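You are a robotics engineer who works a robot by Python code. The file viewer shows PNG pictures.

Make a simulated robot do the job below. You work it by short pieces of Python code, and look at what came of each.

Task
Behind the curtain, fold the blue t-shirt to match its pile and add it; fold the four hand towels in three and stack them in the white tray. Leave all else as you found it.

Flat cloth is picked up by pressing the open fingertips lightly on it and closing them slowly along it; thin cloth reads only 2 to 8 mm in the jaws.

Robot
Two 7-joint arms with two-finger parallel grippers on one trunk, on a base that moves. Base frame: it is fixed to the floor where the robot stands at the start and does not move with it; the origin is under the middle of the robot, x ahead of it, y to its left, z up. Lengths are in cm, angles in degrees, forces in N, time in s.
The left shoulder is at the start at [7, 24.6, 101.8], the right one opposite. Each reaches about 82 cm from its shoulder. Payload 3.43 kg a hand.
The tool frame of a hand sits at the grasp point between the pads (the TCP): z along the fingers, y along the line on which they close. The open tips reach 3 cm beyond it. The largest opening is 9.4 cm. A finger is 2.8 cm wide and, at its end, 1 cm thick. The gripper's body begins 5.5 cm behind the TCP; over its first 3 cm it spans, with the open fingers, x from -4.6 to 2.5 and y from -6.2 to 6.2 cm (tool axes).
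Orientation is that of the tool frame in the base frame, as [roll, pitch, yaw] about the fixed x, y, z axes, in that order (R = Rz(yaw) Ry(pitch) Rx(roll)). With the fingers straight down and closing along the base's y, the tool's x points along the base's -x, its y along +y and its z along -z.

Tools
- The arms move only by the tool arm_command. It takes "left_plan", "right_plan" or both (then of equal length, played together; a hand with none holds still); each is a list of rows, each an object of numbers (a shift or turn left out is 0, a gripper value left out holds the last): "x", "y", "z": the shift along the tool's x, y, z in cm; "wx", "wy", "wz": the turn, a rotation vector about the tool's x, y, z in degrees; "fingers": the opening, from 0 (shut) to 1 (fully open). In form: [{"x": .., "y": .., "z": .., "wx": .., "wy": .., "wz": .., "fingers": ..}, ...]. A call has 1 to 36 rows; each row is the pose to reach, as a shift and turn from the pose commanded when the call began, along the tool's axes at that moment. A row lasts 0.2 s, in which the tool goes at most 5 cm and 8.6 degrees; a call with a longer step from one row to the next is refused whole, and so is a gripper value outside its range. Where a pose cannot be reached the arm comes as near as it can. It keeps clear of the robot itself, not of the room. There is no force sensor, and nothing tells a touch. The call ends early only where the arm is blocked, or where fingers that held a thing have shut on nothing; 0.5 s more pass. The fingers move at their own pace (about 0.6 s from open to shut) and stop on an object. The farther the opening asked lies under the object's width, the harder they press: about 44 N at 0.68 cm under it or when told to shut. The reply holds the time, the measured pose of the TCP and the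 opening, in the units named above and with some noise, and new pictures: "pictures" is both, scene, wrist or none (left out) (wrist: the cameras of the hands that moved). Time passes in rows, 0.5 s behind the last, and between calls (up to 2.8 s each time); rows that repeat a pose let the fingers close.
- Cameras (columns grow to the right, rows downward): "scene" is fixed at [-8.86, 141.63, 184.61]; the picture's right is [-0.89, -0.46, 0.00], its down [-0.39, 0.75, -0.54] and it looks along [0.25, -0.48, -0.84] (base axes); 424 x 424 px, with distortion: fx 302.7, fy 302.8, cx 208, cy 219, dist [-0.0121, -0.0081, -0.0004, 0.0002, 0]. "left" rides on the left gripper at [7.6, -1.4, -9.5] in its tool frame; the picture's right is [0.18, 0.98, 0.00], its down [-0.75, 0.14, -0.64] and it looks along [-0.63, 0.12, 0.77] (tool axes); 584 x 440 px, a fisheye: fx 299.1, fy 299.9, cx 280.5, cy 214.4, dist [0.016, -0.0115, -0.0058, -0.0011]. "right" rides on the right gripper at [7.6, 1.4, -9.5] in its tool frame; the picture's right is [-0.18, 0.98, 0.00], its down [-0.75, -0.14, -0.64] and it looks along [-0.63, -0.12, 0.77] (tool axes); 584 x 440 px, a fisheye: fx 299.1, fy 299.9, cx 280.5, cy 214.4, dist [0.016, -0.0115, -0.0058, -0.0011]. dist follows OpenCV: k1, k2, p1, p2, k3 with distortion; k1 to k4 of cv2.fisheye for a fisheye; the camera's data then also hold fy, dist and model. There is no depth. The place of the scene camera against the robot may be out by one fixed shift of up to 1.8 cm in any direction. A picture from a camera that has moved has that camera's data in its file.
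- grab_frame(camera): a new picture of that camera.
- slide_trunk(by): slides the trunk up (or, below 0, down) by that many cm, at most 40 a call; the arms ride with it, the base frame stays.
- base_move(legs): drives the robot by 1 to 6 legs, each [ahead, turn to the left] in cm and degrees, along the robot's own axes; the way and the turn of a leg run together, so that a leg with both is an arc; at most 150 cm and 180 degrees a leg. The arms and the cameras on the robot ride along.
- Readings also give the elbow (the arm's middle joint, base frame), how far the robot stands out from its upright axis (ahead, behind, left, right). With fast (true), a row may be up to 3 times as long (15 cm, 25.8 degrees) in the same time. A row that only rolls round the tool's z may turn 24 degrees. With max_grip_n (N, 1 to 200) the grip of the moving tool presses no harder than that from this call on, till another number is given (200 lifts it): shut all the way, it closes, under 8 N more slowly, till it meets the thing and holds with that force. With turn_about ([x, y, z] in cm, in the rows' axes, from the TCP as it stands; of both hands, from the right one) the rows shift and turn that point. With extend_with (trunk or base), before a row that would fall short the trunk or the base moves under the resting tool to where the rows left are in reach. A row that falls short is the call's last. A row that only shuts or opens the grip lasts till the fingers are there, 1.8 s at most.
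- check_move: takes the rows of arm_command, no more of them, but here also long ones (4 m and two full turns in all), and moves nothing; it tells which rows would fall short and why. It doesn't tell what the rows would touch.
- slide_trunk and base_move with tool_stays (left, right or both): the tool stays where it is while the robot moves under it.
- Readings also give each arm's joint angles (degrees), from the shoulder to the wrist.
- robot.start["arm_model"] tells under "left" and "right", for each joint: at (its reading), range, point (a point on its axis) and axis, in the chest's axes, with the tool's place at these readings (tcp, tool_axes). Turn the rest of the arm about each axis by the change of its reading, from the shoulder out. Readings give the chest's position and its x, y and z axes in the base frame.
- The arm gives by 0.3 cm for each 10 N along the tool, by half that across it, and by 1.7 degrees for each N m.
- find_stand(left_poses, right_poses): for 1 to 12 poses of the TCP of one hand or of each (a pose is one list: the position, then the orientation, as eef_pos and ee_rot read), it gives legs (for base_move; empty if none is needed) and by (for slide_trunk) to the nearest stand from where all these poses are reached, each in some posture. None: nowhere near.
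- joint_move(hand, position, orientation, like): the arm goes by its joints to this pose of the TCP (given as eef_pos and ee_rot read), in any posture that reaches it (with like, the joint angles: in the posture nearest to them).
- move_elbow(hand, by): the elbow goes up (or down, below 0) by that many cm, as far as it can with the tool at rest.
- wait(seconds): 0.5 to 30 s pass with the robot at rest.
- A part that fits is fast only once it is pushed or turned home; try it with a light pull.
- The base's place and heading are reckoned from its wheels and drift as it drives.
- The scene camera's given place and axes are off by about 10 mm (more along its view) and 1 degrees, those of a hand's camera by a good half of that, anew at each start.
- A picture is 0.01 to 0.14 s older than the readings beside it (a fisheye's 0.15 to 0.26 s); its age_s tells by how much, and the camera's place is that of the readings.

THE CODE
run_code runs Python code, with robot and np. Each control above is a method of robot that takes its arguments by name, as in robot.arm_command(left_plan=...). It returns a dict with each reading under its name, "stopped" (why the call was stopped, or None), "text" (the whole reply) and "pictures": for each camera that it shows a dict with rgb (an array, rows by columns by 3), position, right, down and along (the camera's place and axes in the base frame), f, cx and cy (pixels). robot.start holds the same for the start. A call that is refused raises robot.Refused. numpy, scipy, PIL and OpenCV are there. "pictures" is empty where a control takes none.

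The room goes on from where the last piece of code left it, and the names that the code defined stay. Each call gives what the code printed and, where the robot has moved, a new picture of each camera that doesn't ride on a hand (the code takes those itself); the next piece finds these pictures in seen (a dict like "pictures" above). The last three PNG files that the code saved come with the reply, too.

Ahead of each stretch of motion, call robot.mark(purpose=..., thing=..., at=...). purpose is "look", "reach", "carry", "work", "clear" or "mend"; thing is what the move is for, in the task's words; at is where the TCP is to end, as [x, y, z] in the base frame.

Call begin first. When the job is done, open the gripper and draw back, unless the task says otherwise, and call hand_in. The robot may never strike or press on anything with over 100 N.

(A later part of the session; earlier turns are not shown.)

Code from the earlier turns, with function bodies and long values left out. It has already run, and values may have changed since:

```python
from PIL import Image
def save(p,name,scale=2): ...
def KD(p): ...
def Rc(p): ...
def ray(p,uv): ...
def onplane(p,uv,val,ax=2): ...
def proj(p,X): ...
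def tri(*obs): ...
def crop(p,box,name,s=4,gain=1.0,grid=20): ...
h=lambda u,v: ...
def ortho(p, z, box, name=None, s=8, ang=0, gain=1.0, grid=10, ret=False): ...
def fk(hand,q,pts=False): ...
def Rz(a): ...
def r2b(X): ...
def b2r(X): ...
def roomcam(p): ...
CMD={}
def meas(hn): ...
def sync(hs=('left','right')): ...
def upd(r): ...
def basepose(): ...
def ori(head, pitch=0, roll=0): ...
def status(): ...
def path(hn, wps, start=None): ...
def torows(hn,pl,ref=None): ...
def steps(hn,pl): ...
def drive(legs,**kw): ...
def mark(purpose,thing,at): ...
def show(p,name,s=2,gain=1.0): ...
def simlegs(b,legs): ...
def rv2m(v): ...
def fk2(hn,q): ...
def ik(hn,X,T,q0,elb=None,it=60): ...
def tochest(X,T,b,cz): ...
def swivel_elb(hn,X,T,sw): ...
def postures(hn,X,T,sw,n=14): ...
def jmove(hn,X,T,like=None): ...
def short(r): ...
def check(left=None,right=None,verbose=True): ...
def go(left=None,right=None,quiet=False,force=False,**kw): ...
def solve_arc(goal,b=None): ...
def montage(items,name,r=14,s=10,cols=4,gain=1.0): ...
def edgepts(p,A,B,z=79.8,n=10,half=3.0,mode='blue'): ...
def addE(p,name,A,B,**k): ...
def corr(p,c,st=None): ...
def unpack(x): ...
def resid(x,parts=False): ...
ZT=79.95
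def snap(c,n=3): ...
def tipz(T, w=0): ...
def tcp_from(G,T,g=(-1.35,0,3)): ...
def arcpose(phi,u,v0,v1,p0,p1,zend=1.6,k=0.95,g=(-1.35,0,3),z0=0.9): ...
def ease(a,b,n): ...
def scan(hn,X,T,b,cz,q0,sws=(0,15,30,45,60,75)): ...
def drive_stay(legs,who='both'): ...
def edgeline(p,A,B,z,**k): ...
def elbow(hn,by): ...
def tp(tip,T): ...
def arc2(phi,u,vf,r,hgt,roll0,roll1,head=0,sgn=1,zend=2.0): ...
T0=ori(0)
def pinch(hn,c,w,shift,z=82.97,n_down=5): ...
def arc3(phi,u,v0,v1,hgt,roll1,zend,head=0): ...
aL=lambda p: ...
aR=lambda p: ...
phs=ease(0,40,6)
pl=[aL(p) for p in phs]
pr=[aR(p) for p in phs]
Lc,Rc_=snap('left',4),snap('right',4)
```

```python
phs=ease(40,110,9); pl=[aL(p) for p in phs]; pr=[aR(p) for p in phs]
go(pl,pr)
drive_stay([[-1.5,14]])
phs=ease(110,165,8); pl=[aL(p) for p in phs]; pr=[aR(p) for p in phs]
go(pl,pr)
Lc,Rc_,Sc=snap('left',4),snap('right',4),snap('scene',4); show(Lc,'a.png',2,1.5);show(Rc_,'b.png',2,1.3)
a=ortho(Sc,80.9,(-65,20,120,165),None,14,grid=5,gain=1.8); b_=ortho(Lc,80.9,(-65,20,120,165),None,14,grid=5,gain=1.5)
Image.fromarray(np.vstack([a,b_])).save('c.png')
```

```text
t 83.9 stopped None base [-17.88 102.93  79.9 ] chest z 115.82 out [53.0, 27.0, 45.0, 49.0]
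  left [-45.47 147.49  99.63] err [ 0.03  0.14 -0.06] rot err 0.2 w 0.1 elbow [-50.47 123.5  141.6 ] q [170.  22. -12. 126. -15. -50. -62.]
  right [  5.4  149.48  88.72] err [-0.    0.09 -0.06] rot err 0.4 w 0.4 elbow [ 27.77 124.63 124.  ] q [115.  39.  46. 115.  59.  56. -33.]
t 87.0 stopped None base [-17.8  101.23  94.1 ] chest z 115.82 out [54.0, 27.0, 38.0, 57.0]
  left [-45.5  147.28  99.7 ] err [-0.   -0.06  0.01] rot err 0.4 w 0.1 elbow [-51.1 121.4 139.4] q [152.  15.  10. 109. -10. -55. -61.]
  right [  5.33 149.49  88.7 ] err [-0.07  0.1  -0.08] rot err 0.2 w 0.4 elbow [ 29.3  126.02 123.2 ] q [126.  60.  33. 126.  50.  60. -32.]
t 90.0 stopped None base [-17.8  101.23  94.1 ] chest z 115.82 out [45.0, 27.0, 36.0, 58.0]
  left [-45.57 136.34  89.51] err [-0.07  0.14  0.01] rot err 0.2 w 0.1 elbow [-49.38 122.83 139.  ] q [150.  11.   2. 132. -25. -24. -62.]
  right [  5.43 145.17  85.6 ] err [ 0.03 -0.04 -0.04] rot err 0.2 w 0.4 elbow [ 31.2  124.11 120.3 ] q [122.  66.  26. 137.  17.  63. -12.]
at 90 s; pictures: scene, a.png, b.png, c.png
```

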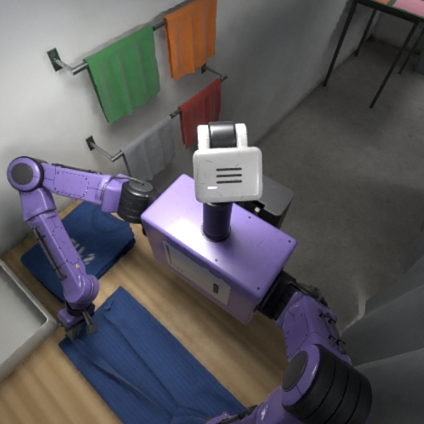

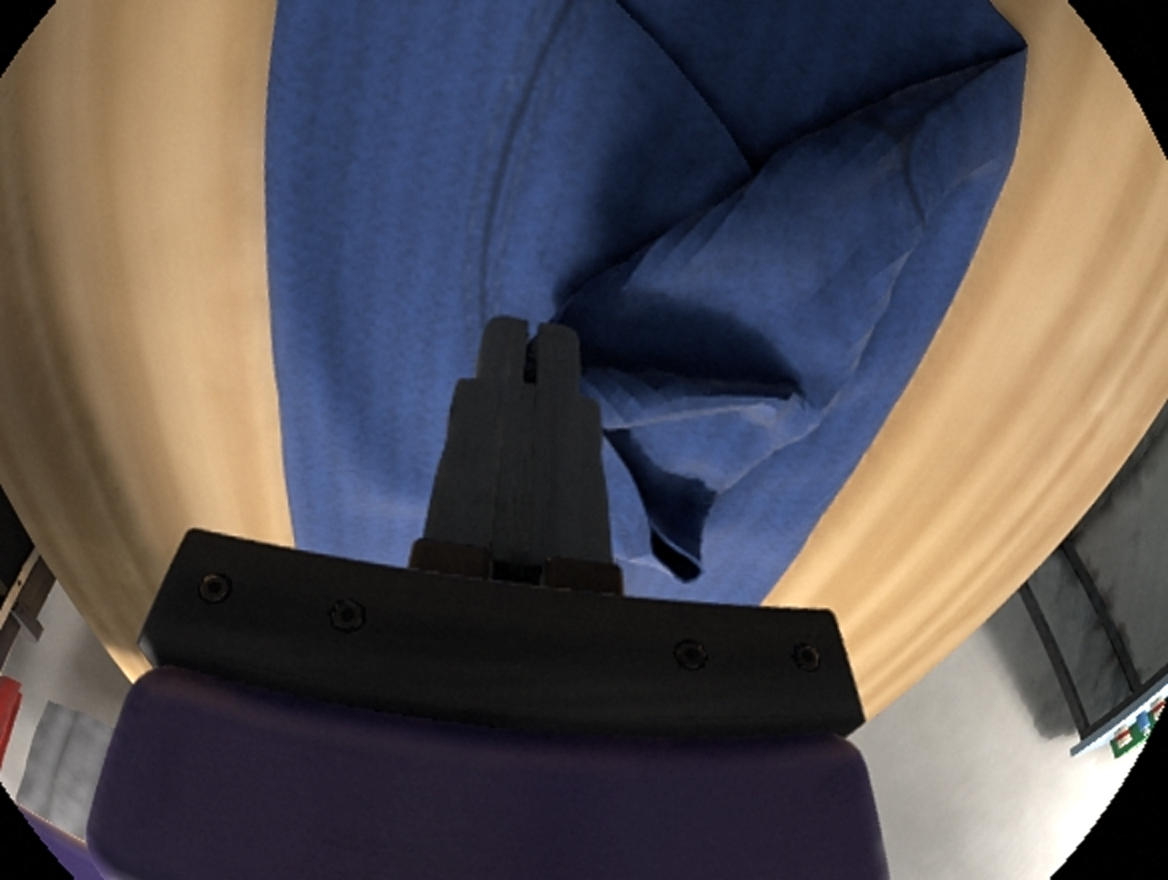

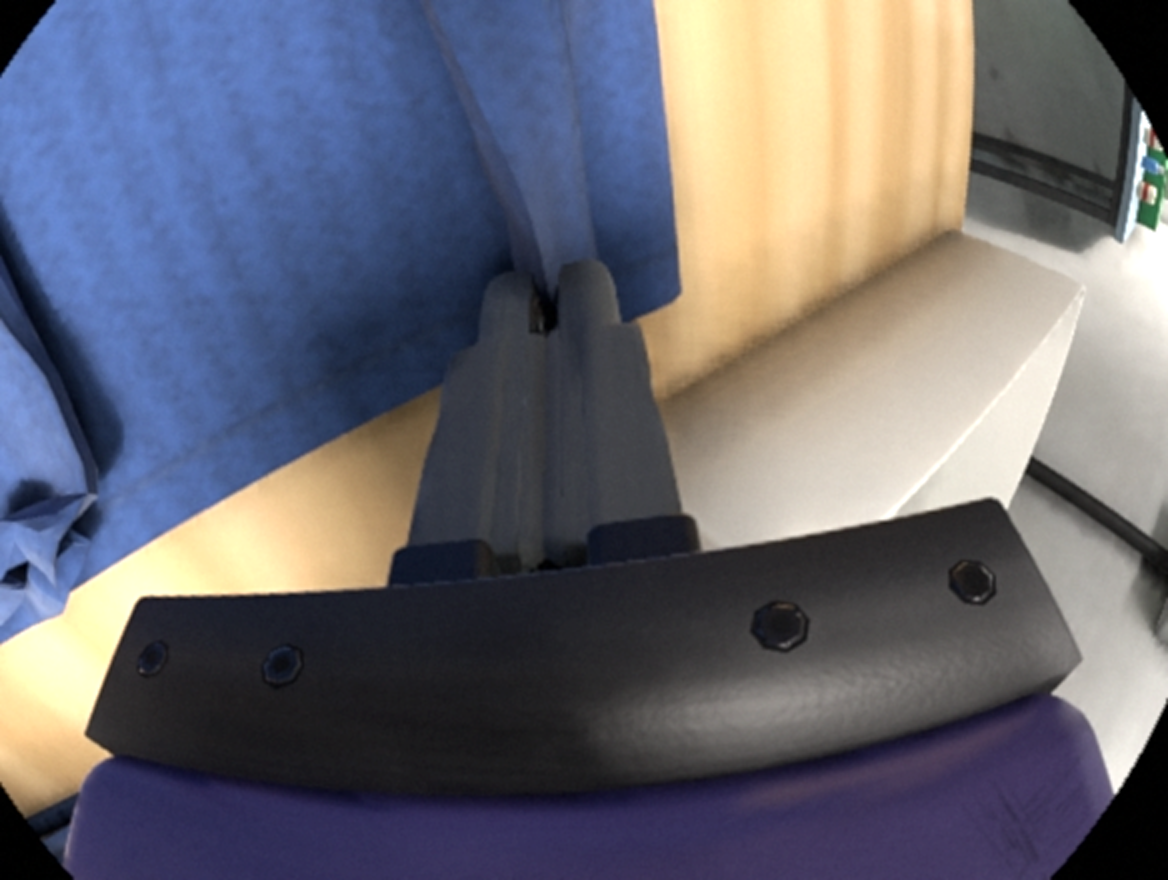

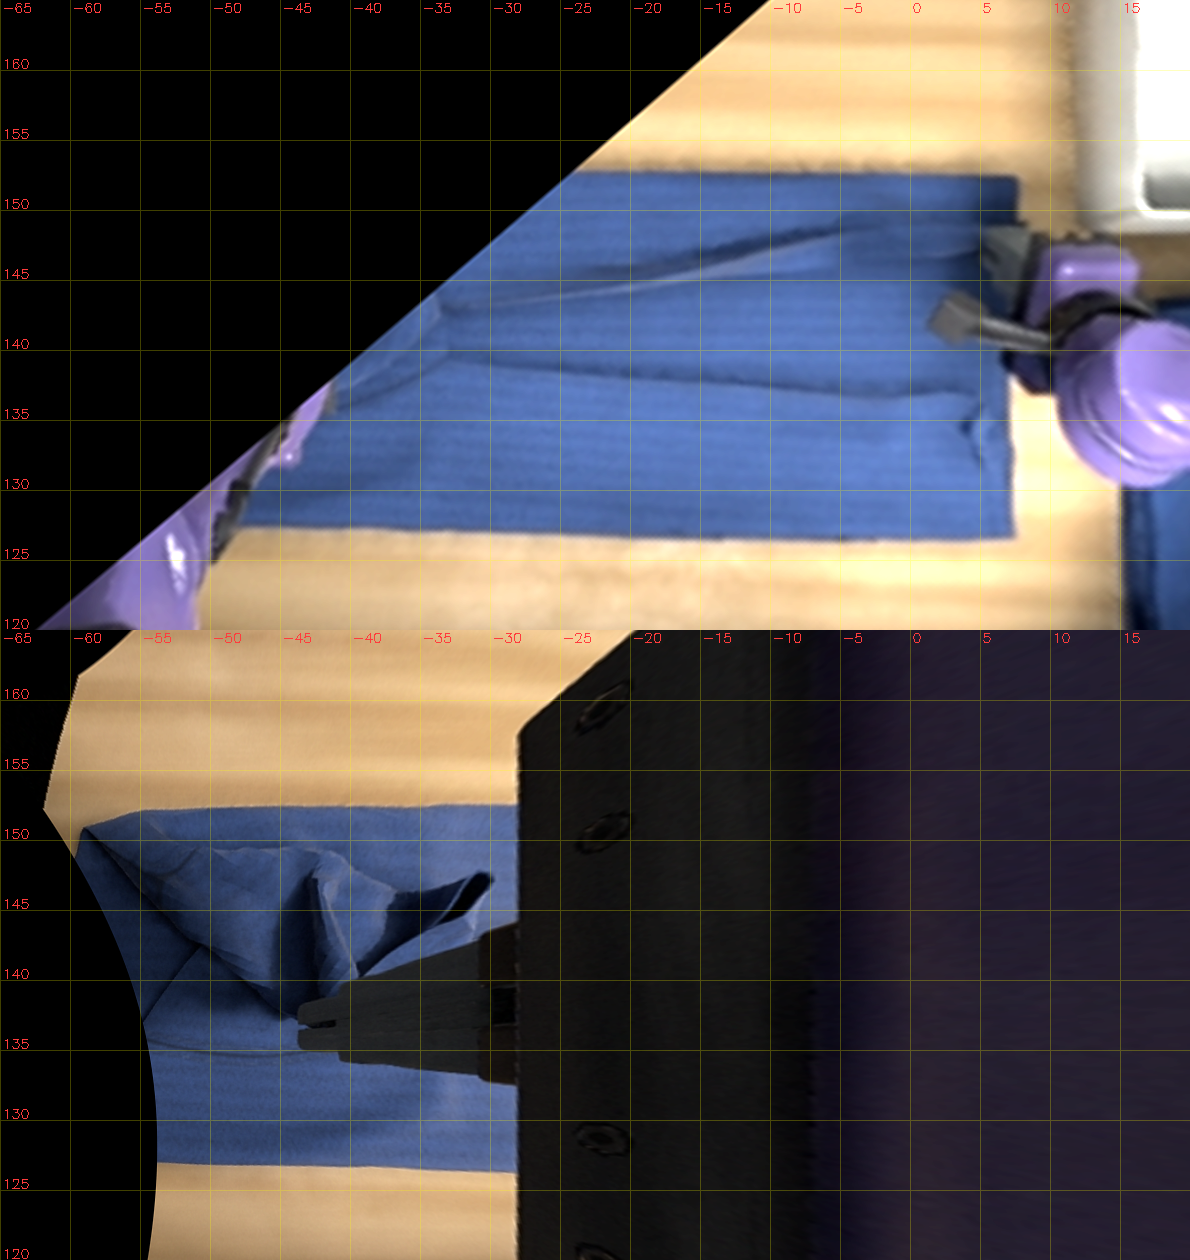

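```python
TL=ori(0,0,4);TR=ori(0,0,42)
pl=path('left',[(3,tp([-45.5,133.5,85],TL),TL,0),(3,tp([-45.5,132.6,82.8],TL),TL,0),(3,tp([-45.5,132.6,82.9],TL),TL,2.6),(3,[-45.5,133,91],ori(0),3)])
pr=path('right',[(3,tp([5.4,147.3,82.2],TR),TR,0),(3,tp([5.4,147.3,81.7],TR),TR,0),(3,tp([5.4,147.0,82.4],TR),TR,2.2),(3,tp([4.5,145,87],ori(0,0,25)),ori(0,0,25),3)])
if check(pl,pr):
    go(pl,pr)
    Lc,Rc_,Sc=snap('left',4),snap('right',4),snap('scene',4); show(Lc,'a.png',2,1.5);show(Rc_,'b.png',2,1.3)
    a=ortho(Sc,80.9,(-65,20,120,165),None,14,grid=5,gain=1.8); b_=ortho(Lc,80.9,(-65,20,120,165),None,14,grid=5,gain=1.5)
    Image.fromarray(np.vstack([a,b_])).save('c.png')
```

```text
left 12 rows, max step 2.5 cm 1.3 deg
right 12 rows, max step 2.4 cm 5.7 deg
every row is in reach
t 93.3 stopped None base [-17.8  101.23  94.1 ] chest z 115.82 out [44.0, 27.0, 36.0, 58.0]
  left [-45.53 133.    90.97] err [-0.03  0.   -0.03] rot err 0.2 w 3.04 elbow [-49.25 120.09 140.8 ] q [156.  11.   1. 140. -27. -22. -61.]
  right [  4.51 143.72  89.74] err [ 0.01 -0.01  0.02] rot err 0.3 w 3.07 elbow [ 31.49 122.84 122.4 ] q [133.  67.  26. 140.  36.  67. -24.]
at 93 s; pictures: scene, a.png, b.png, c.png
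```

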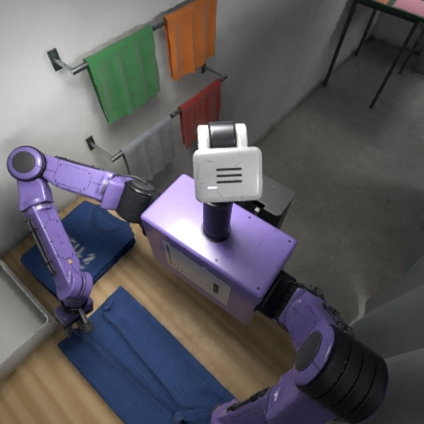

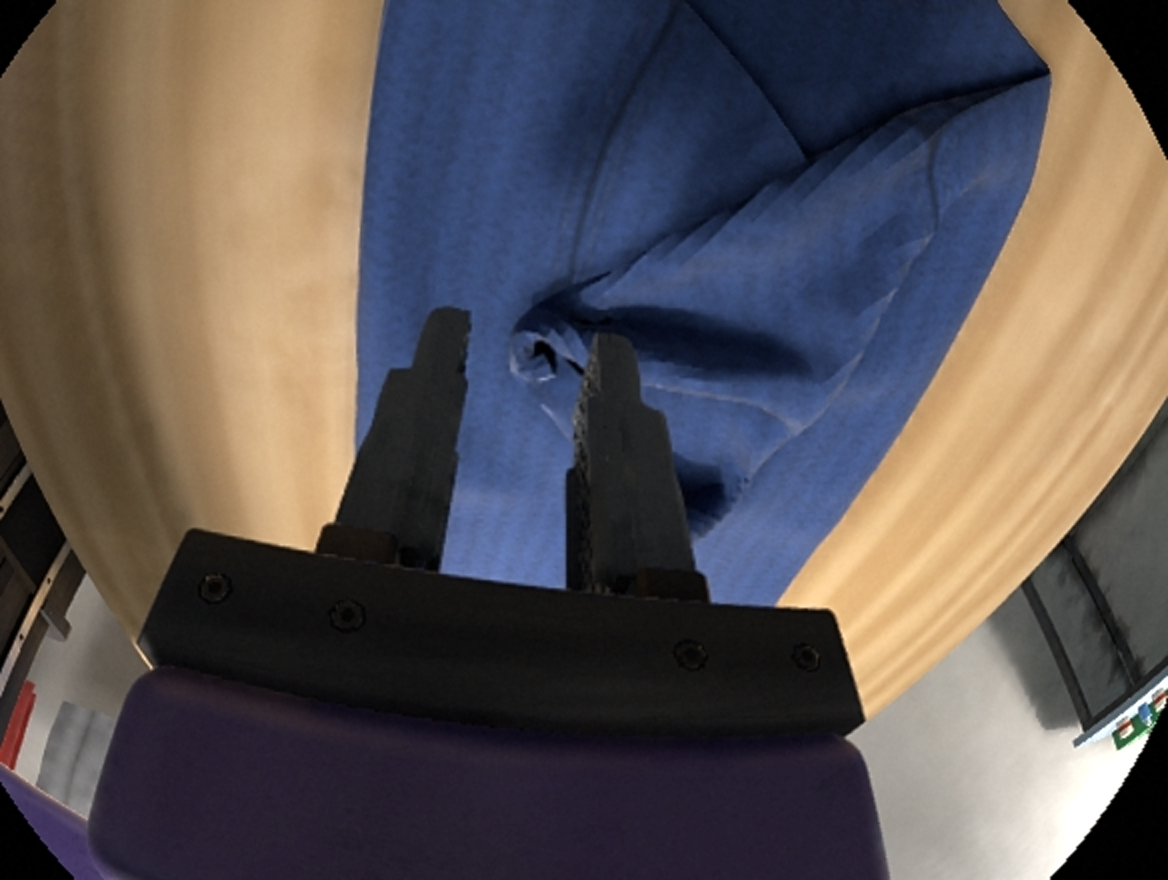

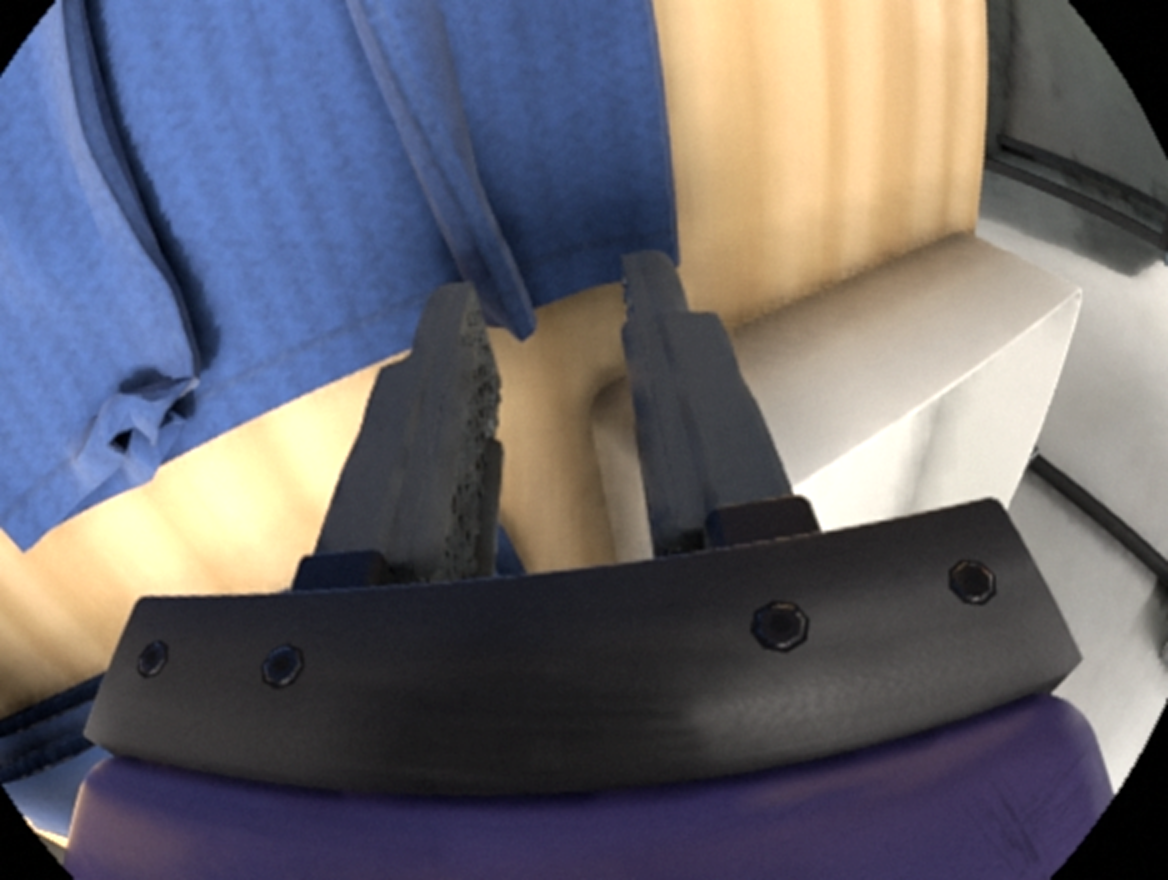

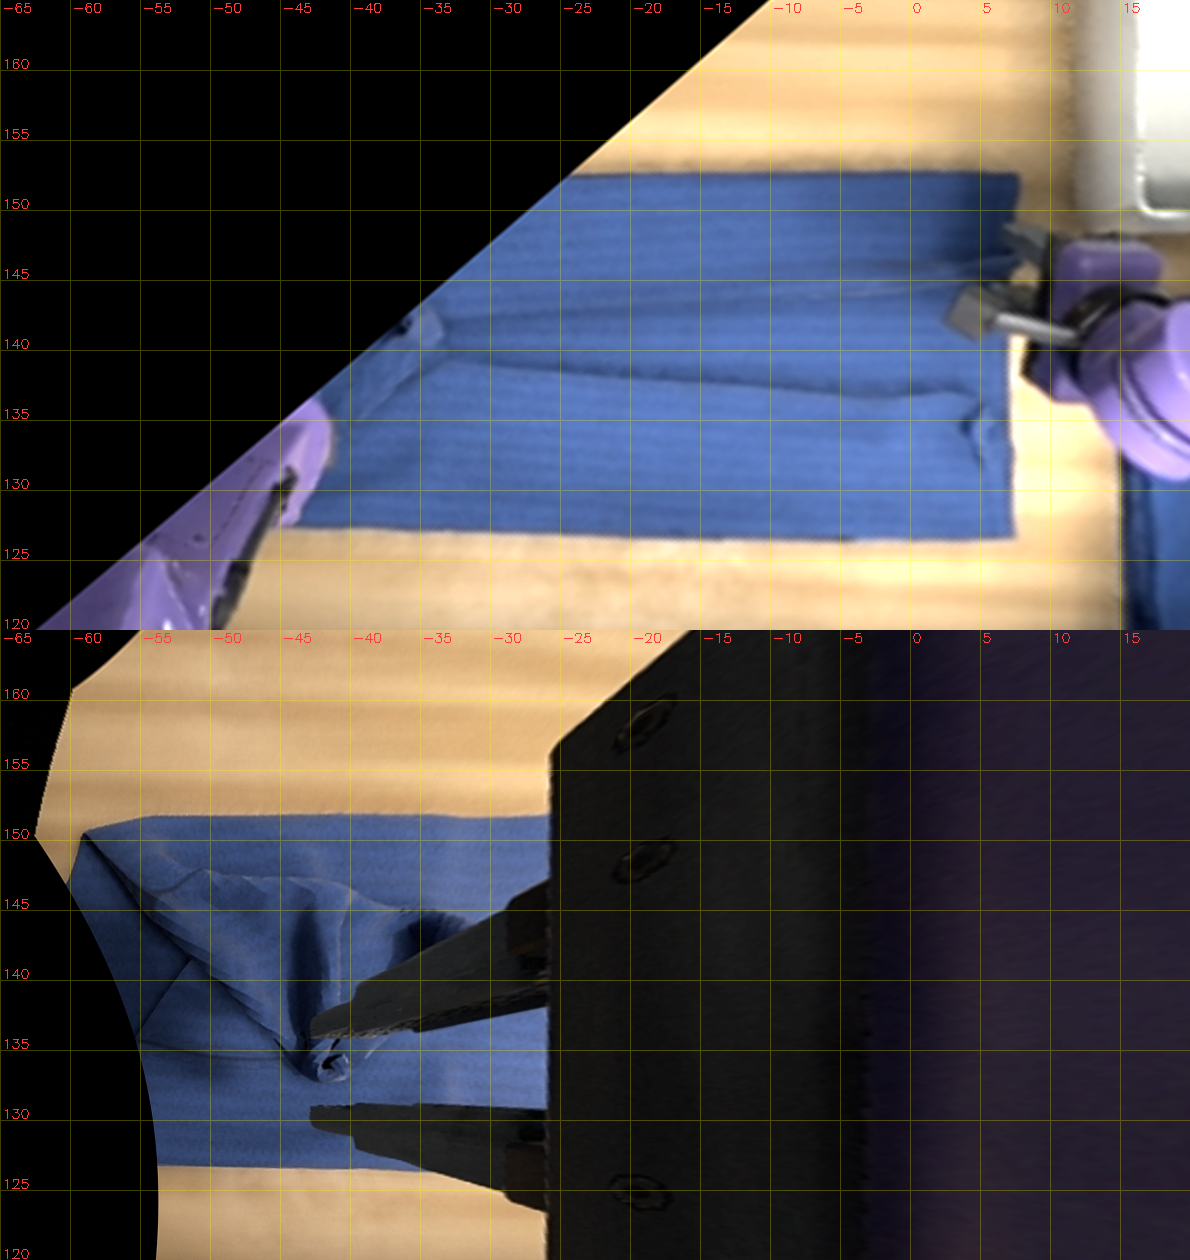

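```python
pl=path('left',[(11,[-36,137,101],ori(80,-18),4.5)])
pr=path('right',[(11,[3,149,96],ori(-70,0),4.5)])
if check(pl,pr):
    mark('reach','blue t-shirt',[4.5,131,83.5])
    go(pl,pr)
    Ld,Rd,Sd=snap('left',6),snap('right',4),snap('scene',4); show(Ld,'a.png',2,1.5);show(Rd,'b.png',2,1.3)
    ortho(Ld,81.5,(-68,-15,120,160),'c.png',22,grid=5,gain=1.7)
```

```text
left 11 rows, max step 1.3 cm 7.4 deg
right 11 rows, max step 0.8 cm 6.7 deg
every row is in reach
t 96.1 stopped None base [-17.8  101.23  94.1 ] chest z 115.82 out [56.0, 27.0, 31.0, 55.0]
  left [-36.08 137.02 100.96] err [-0.08  0.02 -0.04] rot err 0.3 w 4.52 elbow [-38.93 118.62 142.  ] q [161.  -8.  14. 118.  23. -70.  19.]
  right [  3.01 148.96  95.99] err [ 0.01 -0.04 -0.01] rot err 0.0 w 4.36 elbow [ 27.31 127.91 124.7 ] q [124.  55.  49. 114.  78.  86.   9.]
at 96 s; pictures: scene, a.png, b.png, c.png
```

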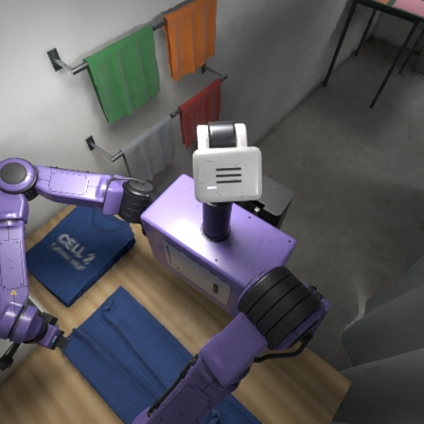

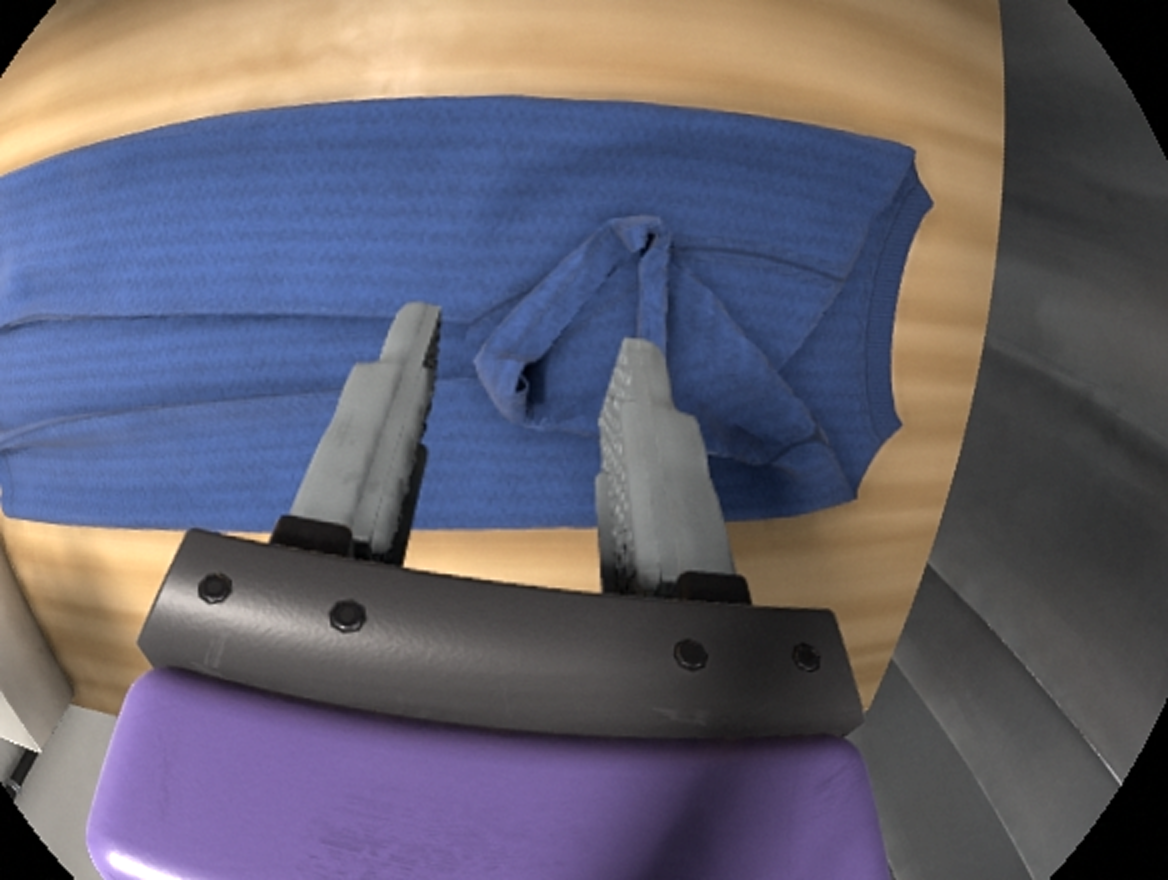

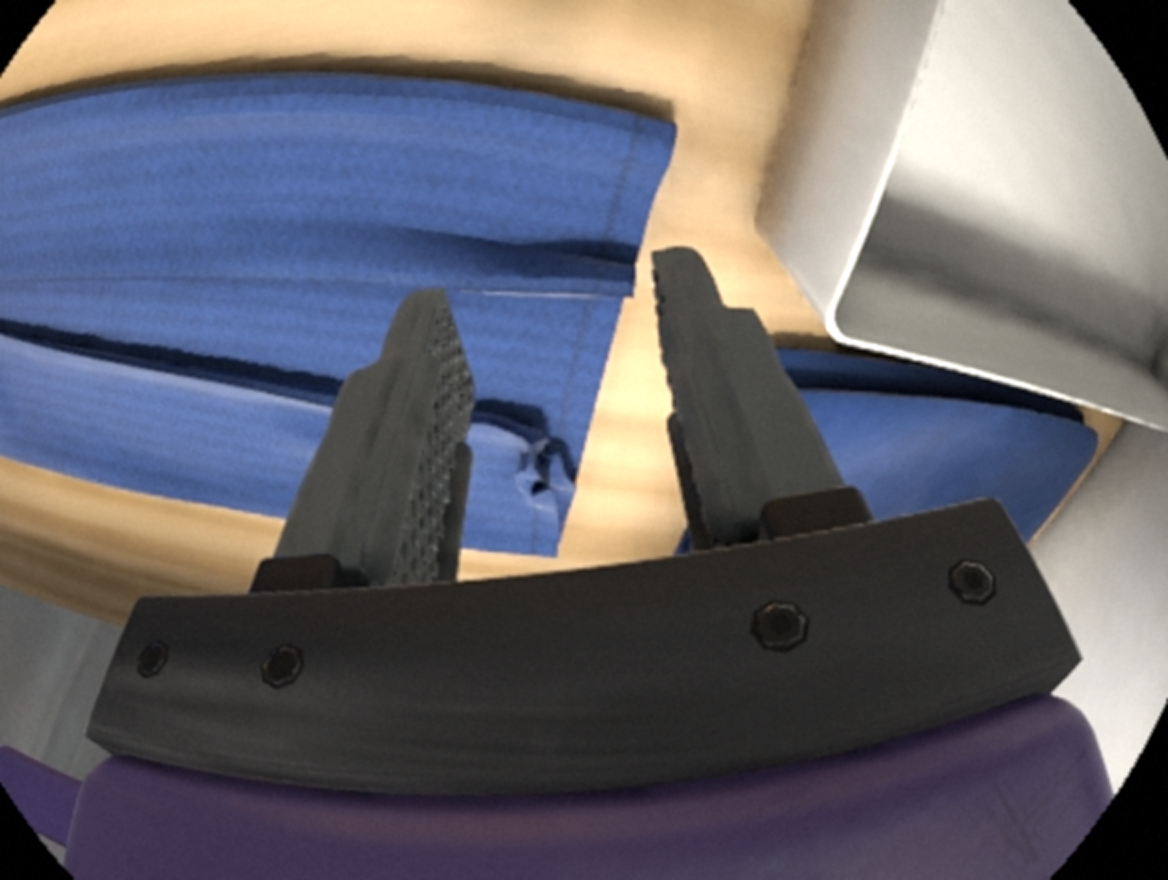

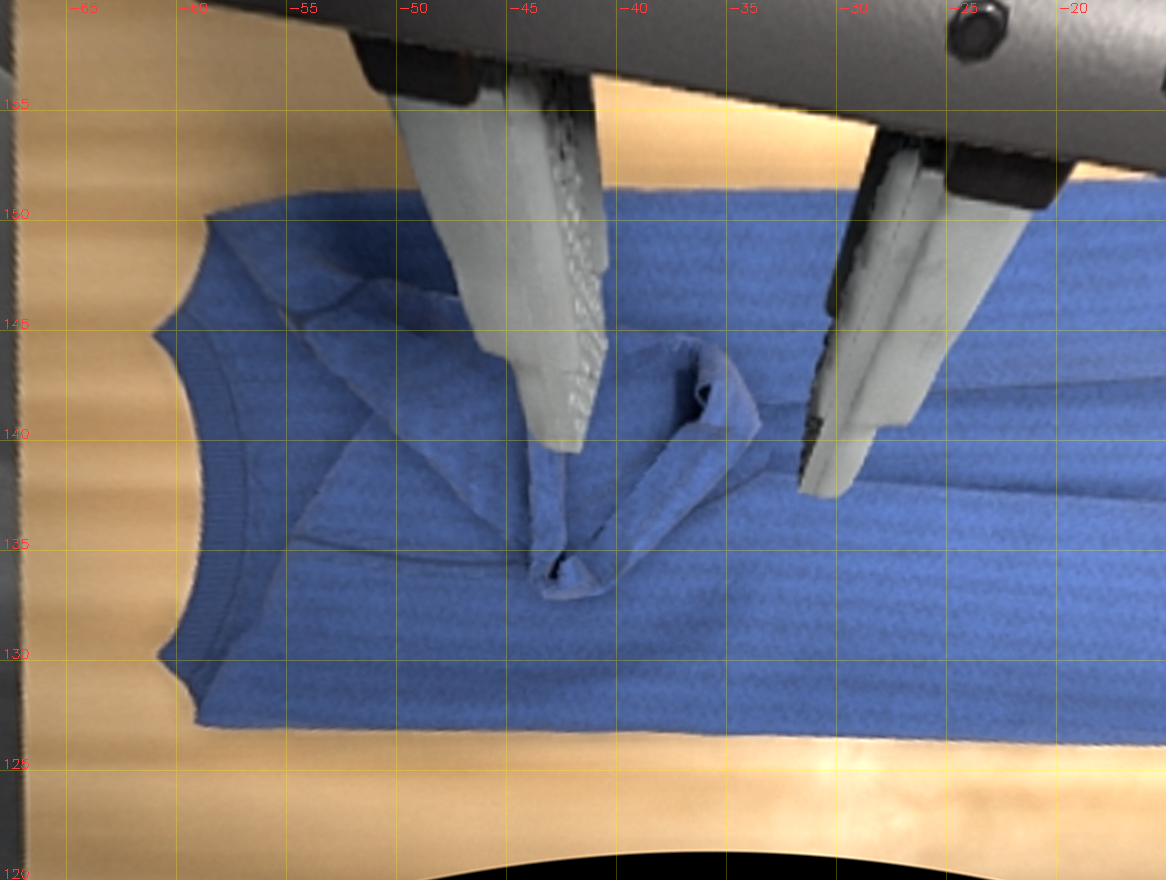

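```python
TL=ori(90,-20); TR=ori(-90,0)
cL=lambda v,z:tcp_from([-51,v,z],TL); cR=lambda v,z:np.array([-22,v,z+3])
pl=path('left',[(9,cL(132,84),TL,7),(3,cL(132,81),TL,7),(2,cL(132,80.3),TL,7),(1,None,None,None),(5,cL(129,80.3),TL,7)])
pr=path('right',[(4,[-10,141,93],ori(-80),6),(5,cR(131,84),TR,8),(3,cR(131,81),TR,8),(2,cR(131,80.3),TR,8),(1,None,None,None),(5,cR(129,80.3),TR,8)])
if check(pl,pr):
    mark('mend','blue t-shirt',cL(126,80.3))
    go(pl,pr)
    Le,Re,Se=snap('left',4),snap('right',4),snap('scene',4); show(Le,'a.png',2,1.5);show(Re,'b.png',2,1.3)
    a=ortho(Se,80.9,(-65,20,118,160),None,14,grid=5,gain=1.8); b_=ortho(Le,80.9,(-70,15,118,160),None,14,grid=5,gain=1.5)
    Image.fromarray(np.vstack([a,b_])).save('c.png')
```

```text
left 20 rows, max step 3.5 cm 1.1 deg
right 20 rows, max step 4.3 cm 2.5 deg
every row is in reach
t 100.8 stopped None base [-17.8  101.23  94.1 ] chest z 115.82 out [42.0, 27.0, 36.0, 34.0]
  left [-51.06 128.96  83.7 ] err [-0.06  0.21  0.12] rot err 0.3 w 7.03 elbow [-47.34 128.56 134.3 ] q [135.   5. -10. 127.   5. -31.  -4.]
  right [-22.   129.08  83.49] err [-0.    0.08  0.19] rot err 0.3 w 7.99 elbow [  5.91 138.88 118.3 ] q [ 98.   9.  61. 120.  62.  73.  95.]
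at 101 s; pictures: scene, a.png, b.png, c.png
```

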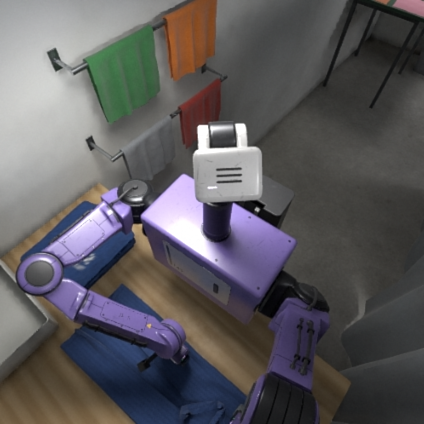

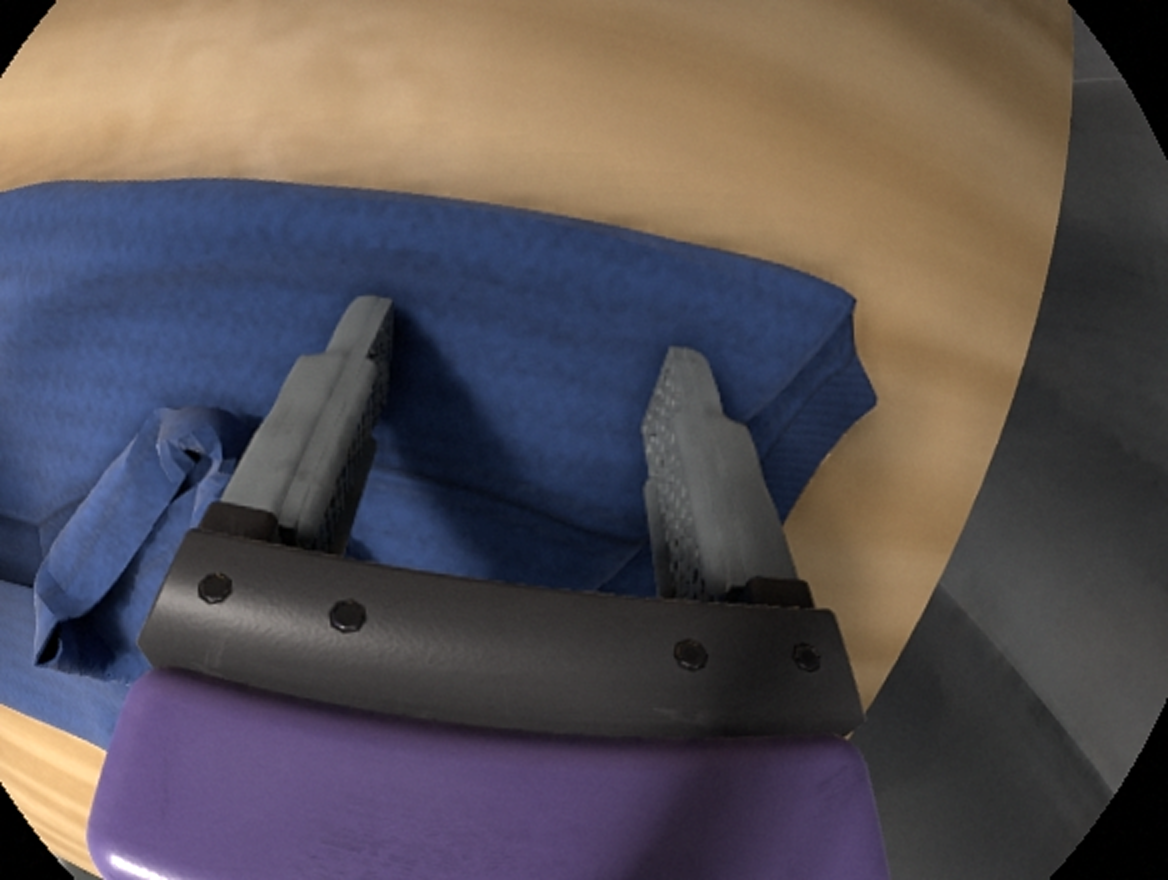

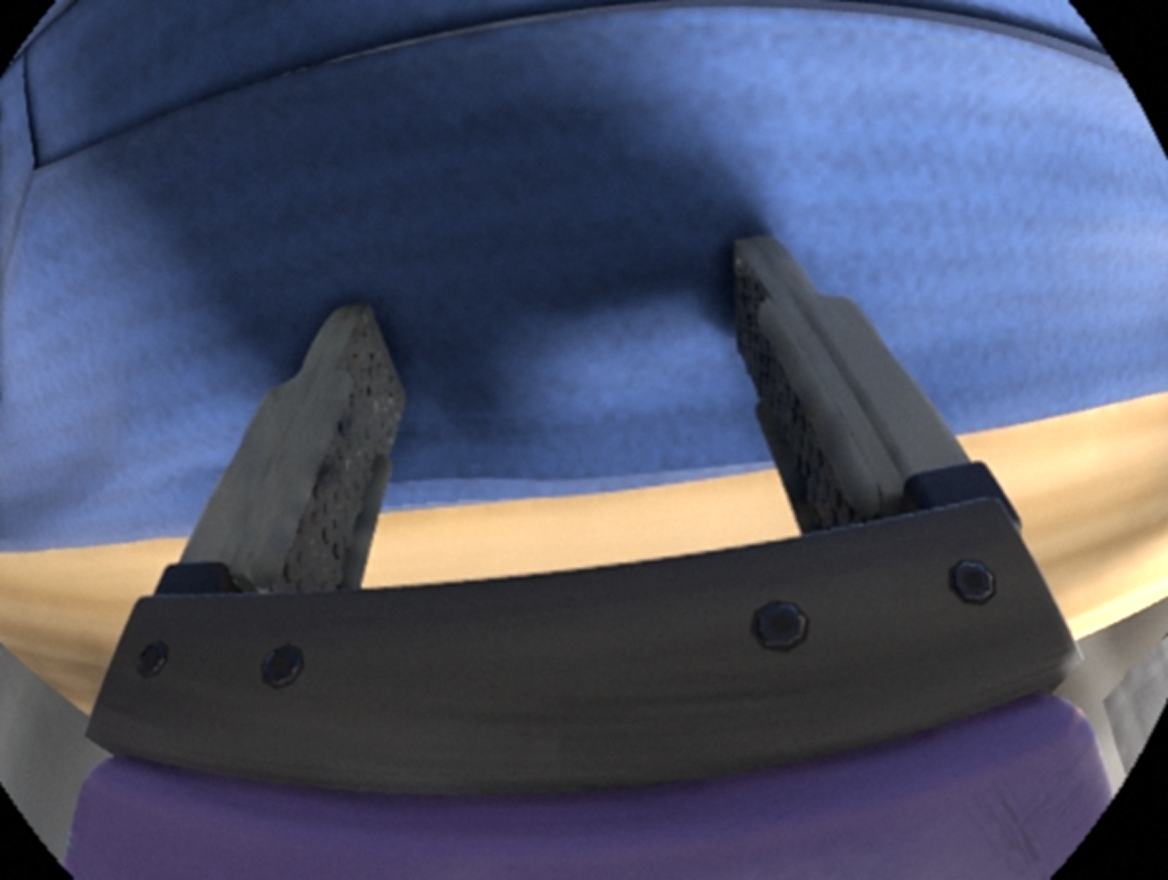

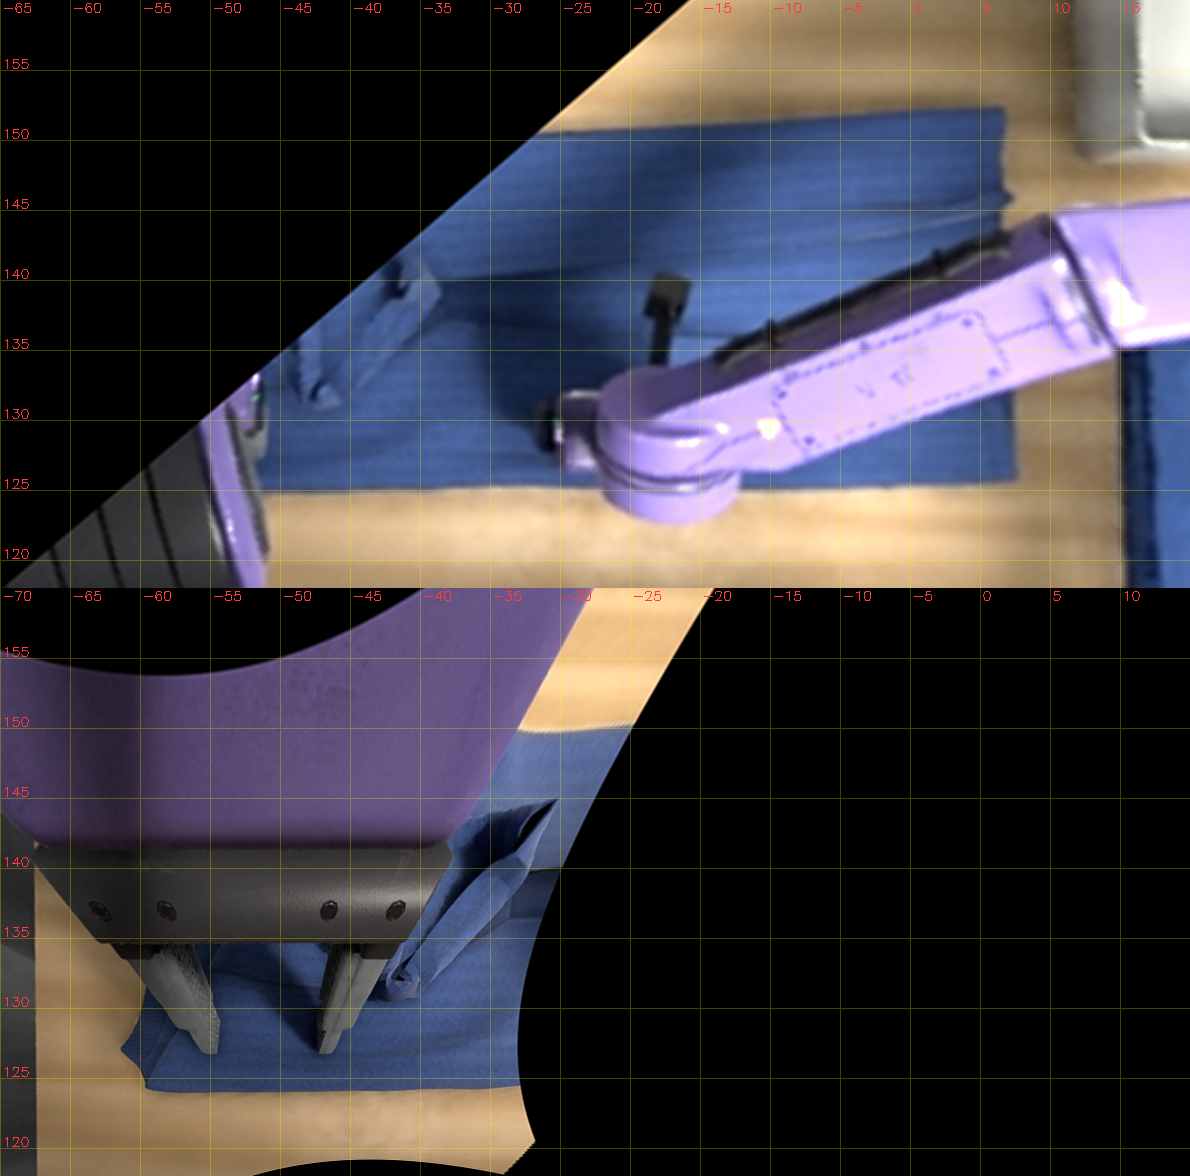

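```python
print('tip crumple',tri((Ld,h(648,238)),(Lc,h(540,350))))
print('cuff curl',tri((Ld,h(524,420)),(Lc,h(742,487))))
print('ridge',tri((Ld,h(770,465)),(Lc,h(925,238))))
print('seam end',tri((Ld,h(824,441)),(Lc,h(936,128))))
print('fold corner',tri((Ld,h(857,497)),(Lc,h(1050,70))))
print('cross',tri((Ld,h(779,372)),(Lc,h(807,160))))
print('now: tip',tri((Le,h(195,457)),(Se,proj(Se,[-42.7,131.8,80.9])[0])))
crop(Ld,(220,90,460,270),'a.png',6,1.7)
crop(Lc,(240,20,540,300),'b.png',4,1.9)
```

```text
tip crumple (array([-42.54, 133.86,  82.38]), array([0.06, 0.06]))
cuff curl (array([-36.23, 144.5 ,  81.33]), array([0.2, 0.2]))
ridge (array([-50.61, 146.4 ,  82.95]), array([0.28, 0.28]))
seam end (array([-54.41, 145.25,  82.41]), array([0.18, 0.18]))
fold corner (array([-59.1 , 150.43,  80.96]), array([0.01, 0.01]))
cross (array([-51.38, 141.49,  80.99]), array([0., 0.]))
now: tip (array([-42.48, 131.64,  82.25]), array([0.26, 0.26]))
at 101 s; pictures: a.png, b.png
```

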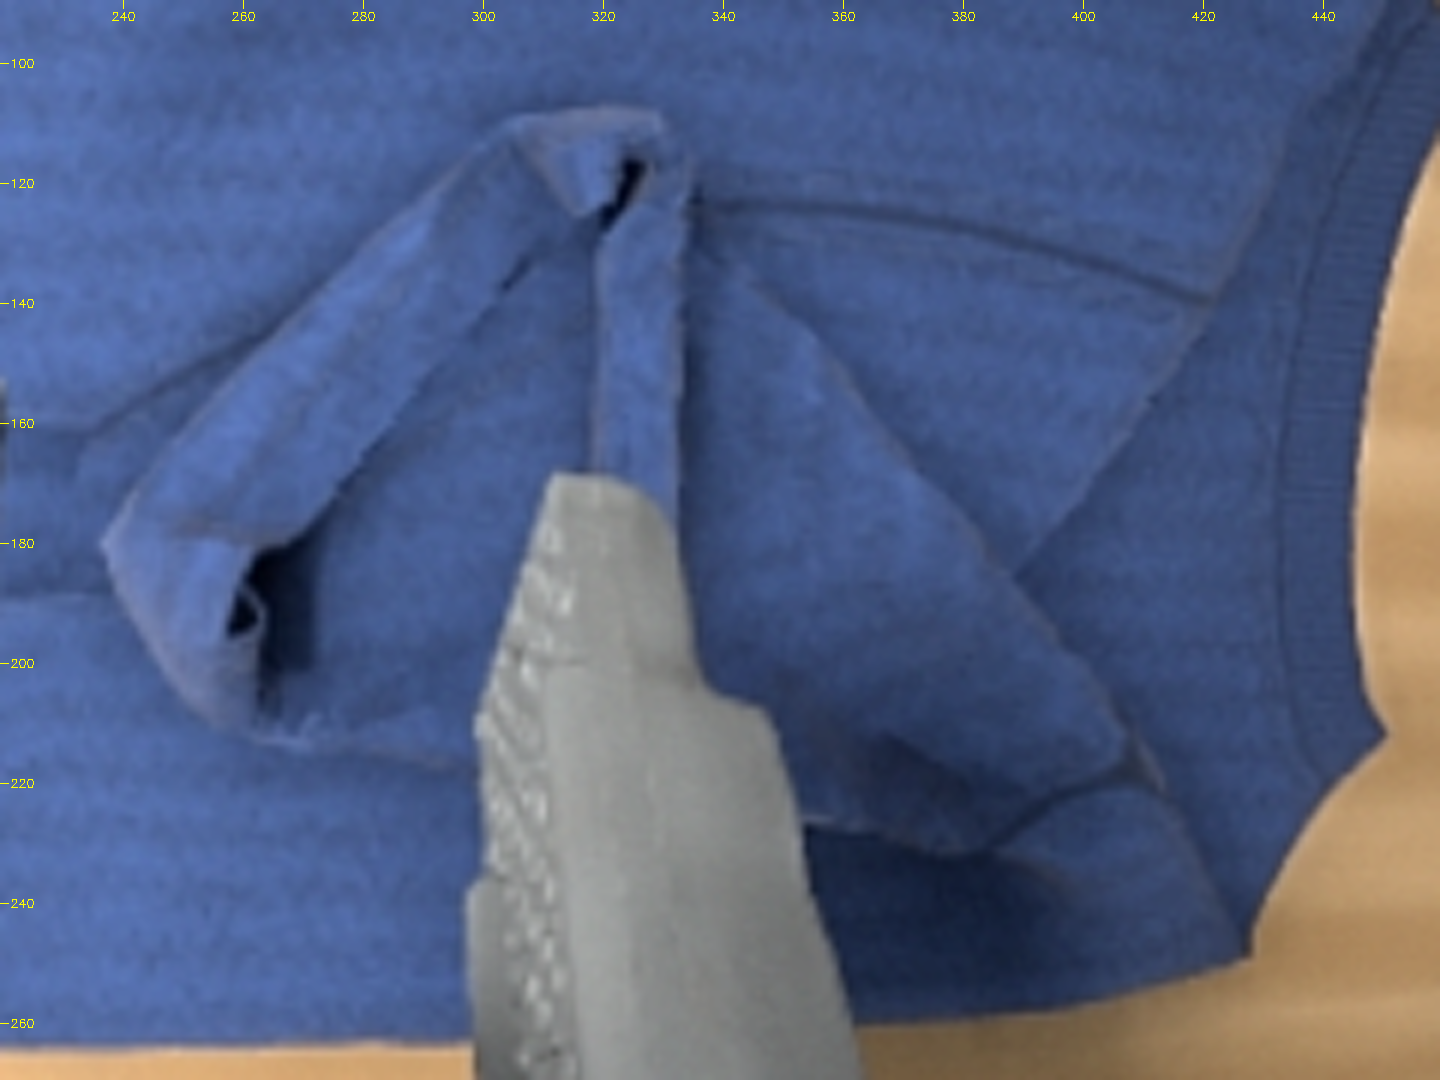

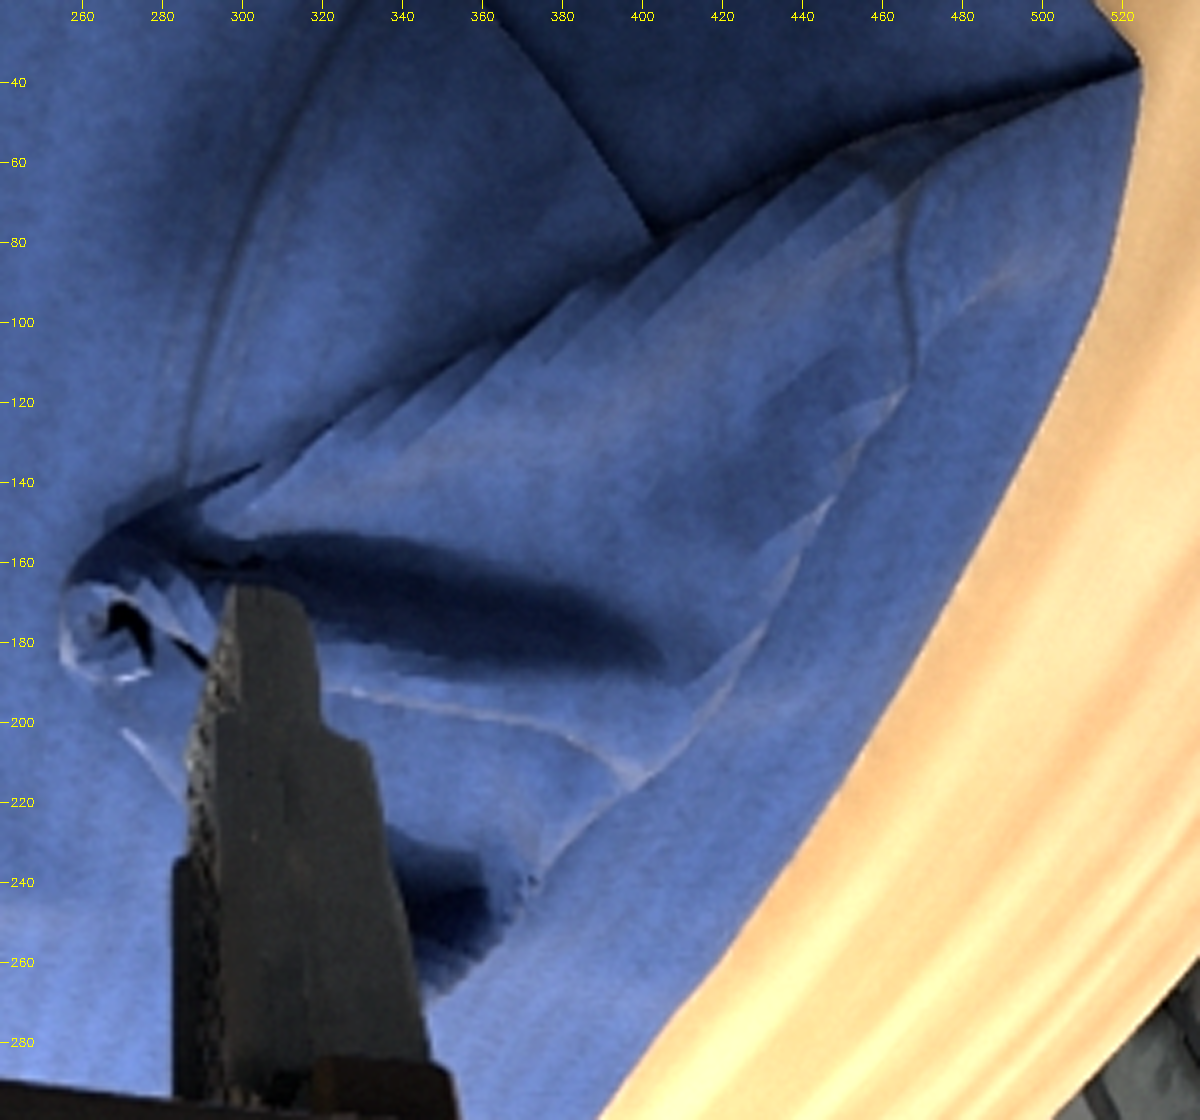

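```python
TL=ori(90,-15)
pl=path('left',[(3,CMD['left'][0]+[0,.5,4],None,6),(5,tp([-42.6,131.5,84.8],TL),TL,4.6),(4,tp([-42.6,131.5,81.55],TL),TL,4.6),(7,None,None,0),(2,None,None,0)])
pr=path('right',[(3,CMD['right'][0]+[0,0,4],None,8),(12,[0,146,96],ori(-90),4),(6,None,None,4)])
if check(pl,pr):
    go(pl,pr)
    show(snap('left'),'a.png',2,1.5)
    TL2=ori(90,-15)
    pl=path('left',[(5,tp([-44,135.5,91],TL2),TL2,0),(6,tp([-45.5,146.5,98.5],TL2),TL2,0)])
    go(pl)
    Le,Re,Se=snap('left',4),snap('right',4),snap('scene',4); show(Le,'b.png',2,1.5);show(Re,'c.png',2,1.3)
```

```text
left 21 rows, max step 2.6 cm 1.0 deg
right 21 rows, max step 3.6 cm 0.0 deg
every row is in reach
t 105.8 stopped None base [-17.8  101.23  94.1 ] chest z 115.82 out [54.0, 27.0, 31.0, 54.0]
  left [-42.69 132.32  84.41] err [-0.09  0.04 -0.04] rot err 0.1 w 0.36 elbow [-42.13 128.25 135.1 ] q [138.  -4.   3. 127.  11. -30.   5.]
  right [  0.06 146.01  95.99] err [ 0.06  0.01 -0.01] rot err 0.2 w 4.06 elbow [ 27.   128.35 124.4 ] q [122.  54.  53. 120.  77.  86.  37.]
t 108.6 stopped None base [-17.8  101.23  94.1 ] chest z 115.82 out [59.0, 27.0, 31.0, 54.0]
  left [-45.59 147.28 101.32] err [-0.09  0.01 -0.08] rot err 0.2 w 0.33 elbow [-43.83 124.56 138.6 ] q [147.  -1.   0.  97.  21. -78.  19.]
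  right [  0.05 146.    96.  ] err [ 0.05 -0.   -0.  ] rot err 0.2 w 4.06 elbow [ 27.   128.35 124.4 ] q [122.  54.  53. 120.  77.  86.  37.]
at 109 s; pictures: scene, a.png, b.png, c.png
```

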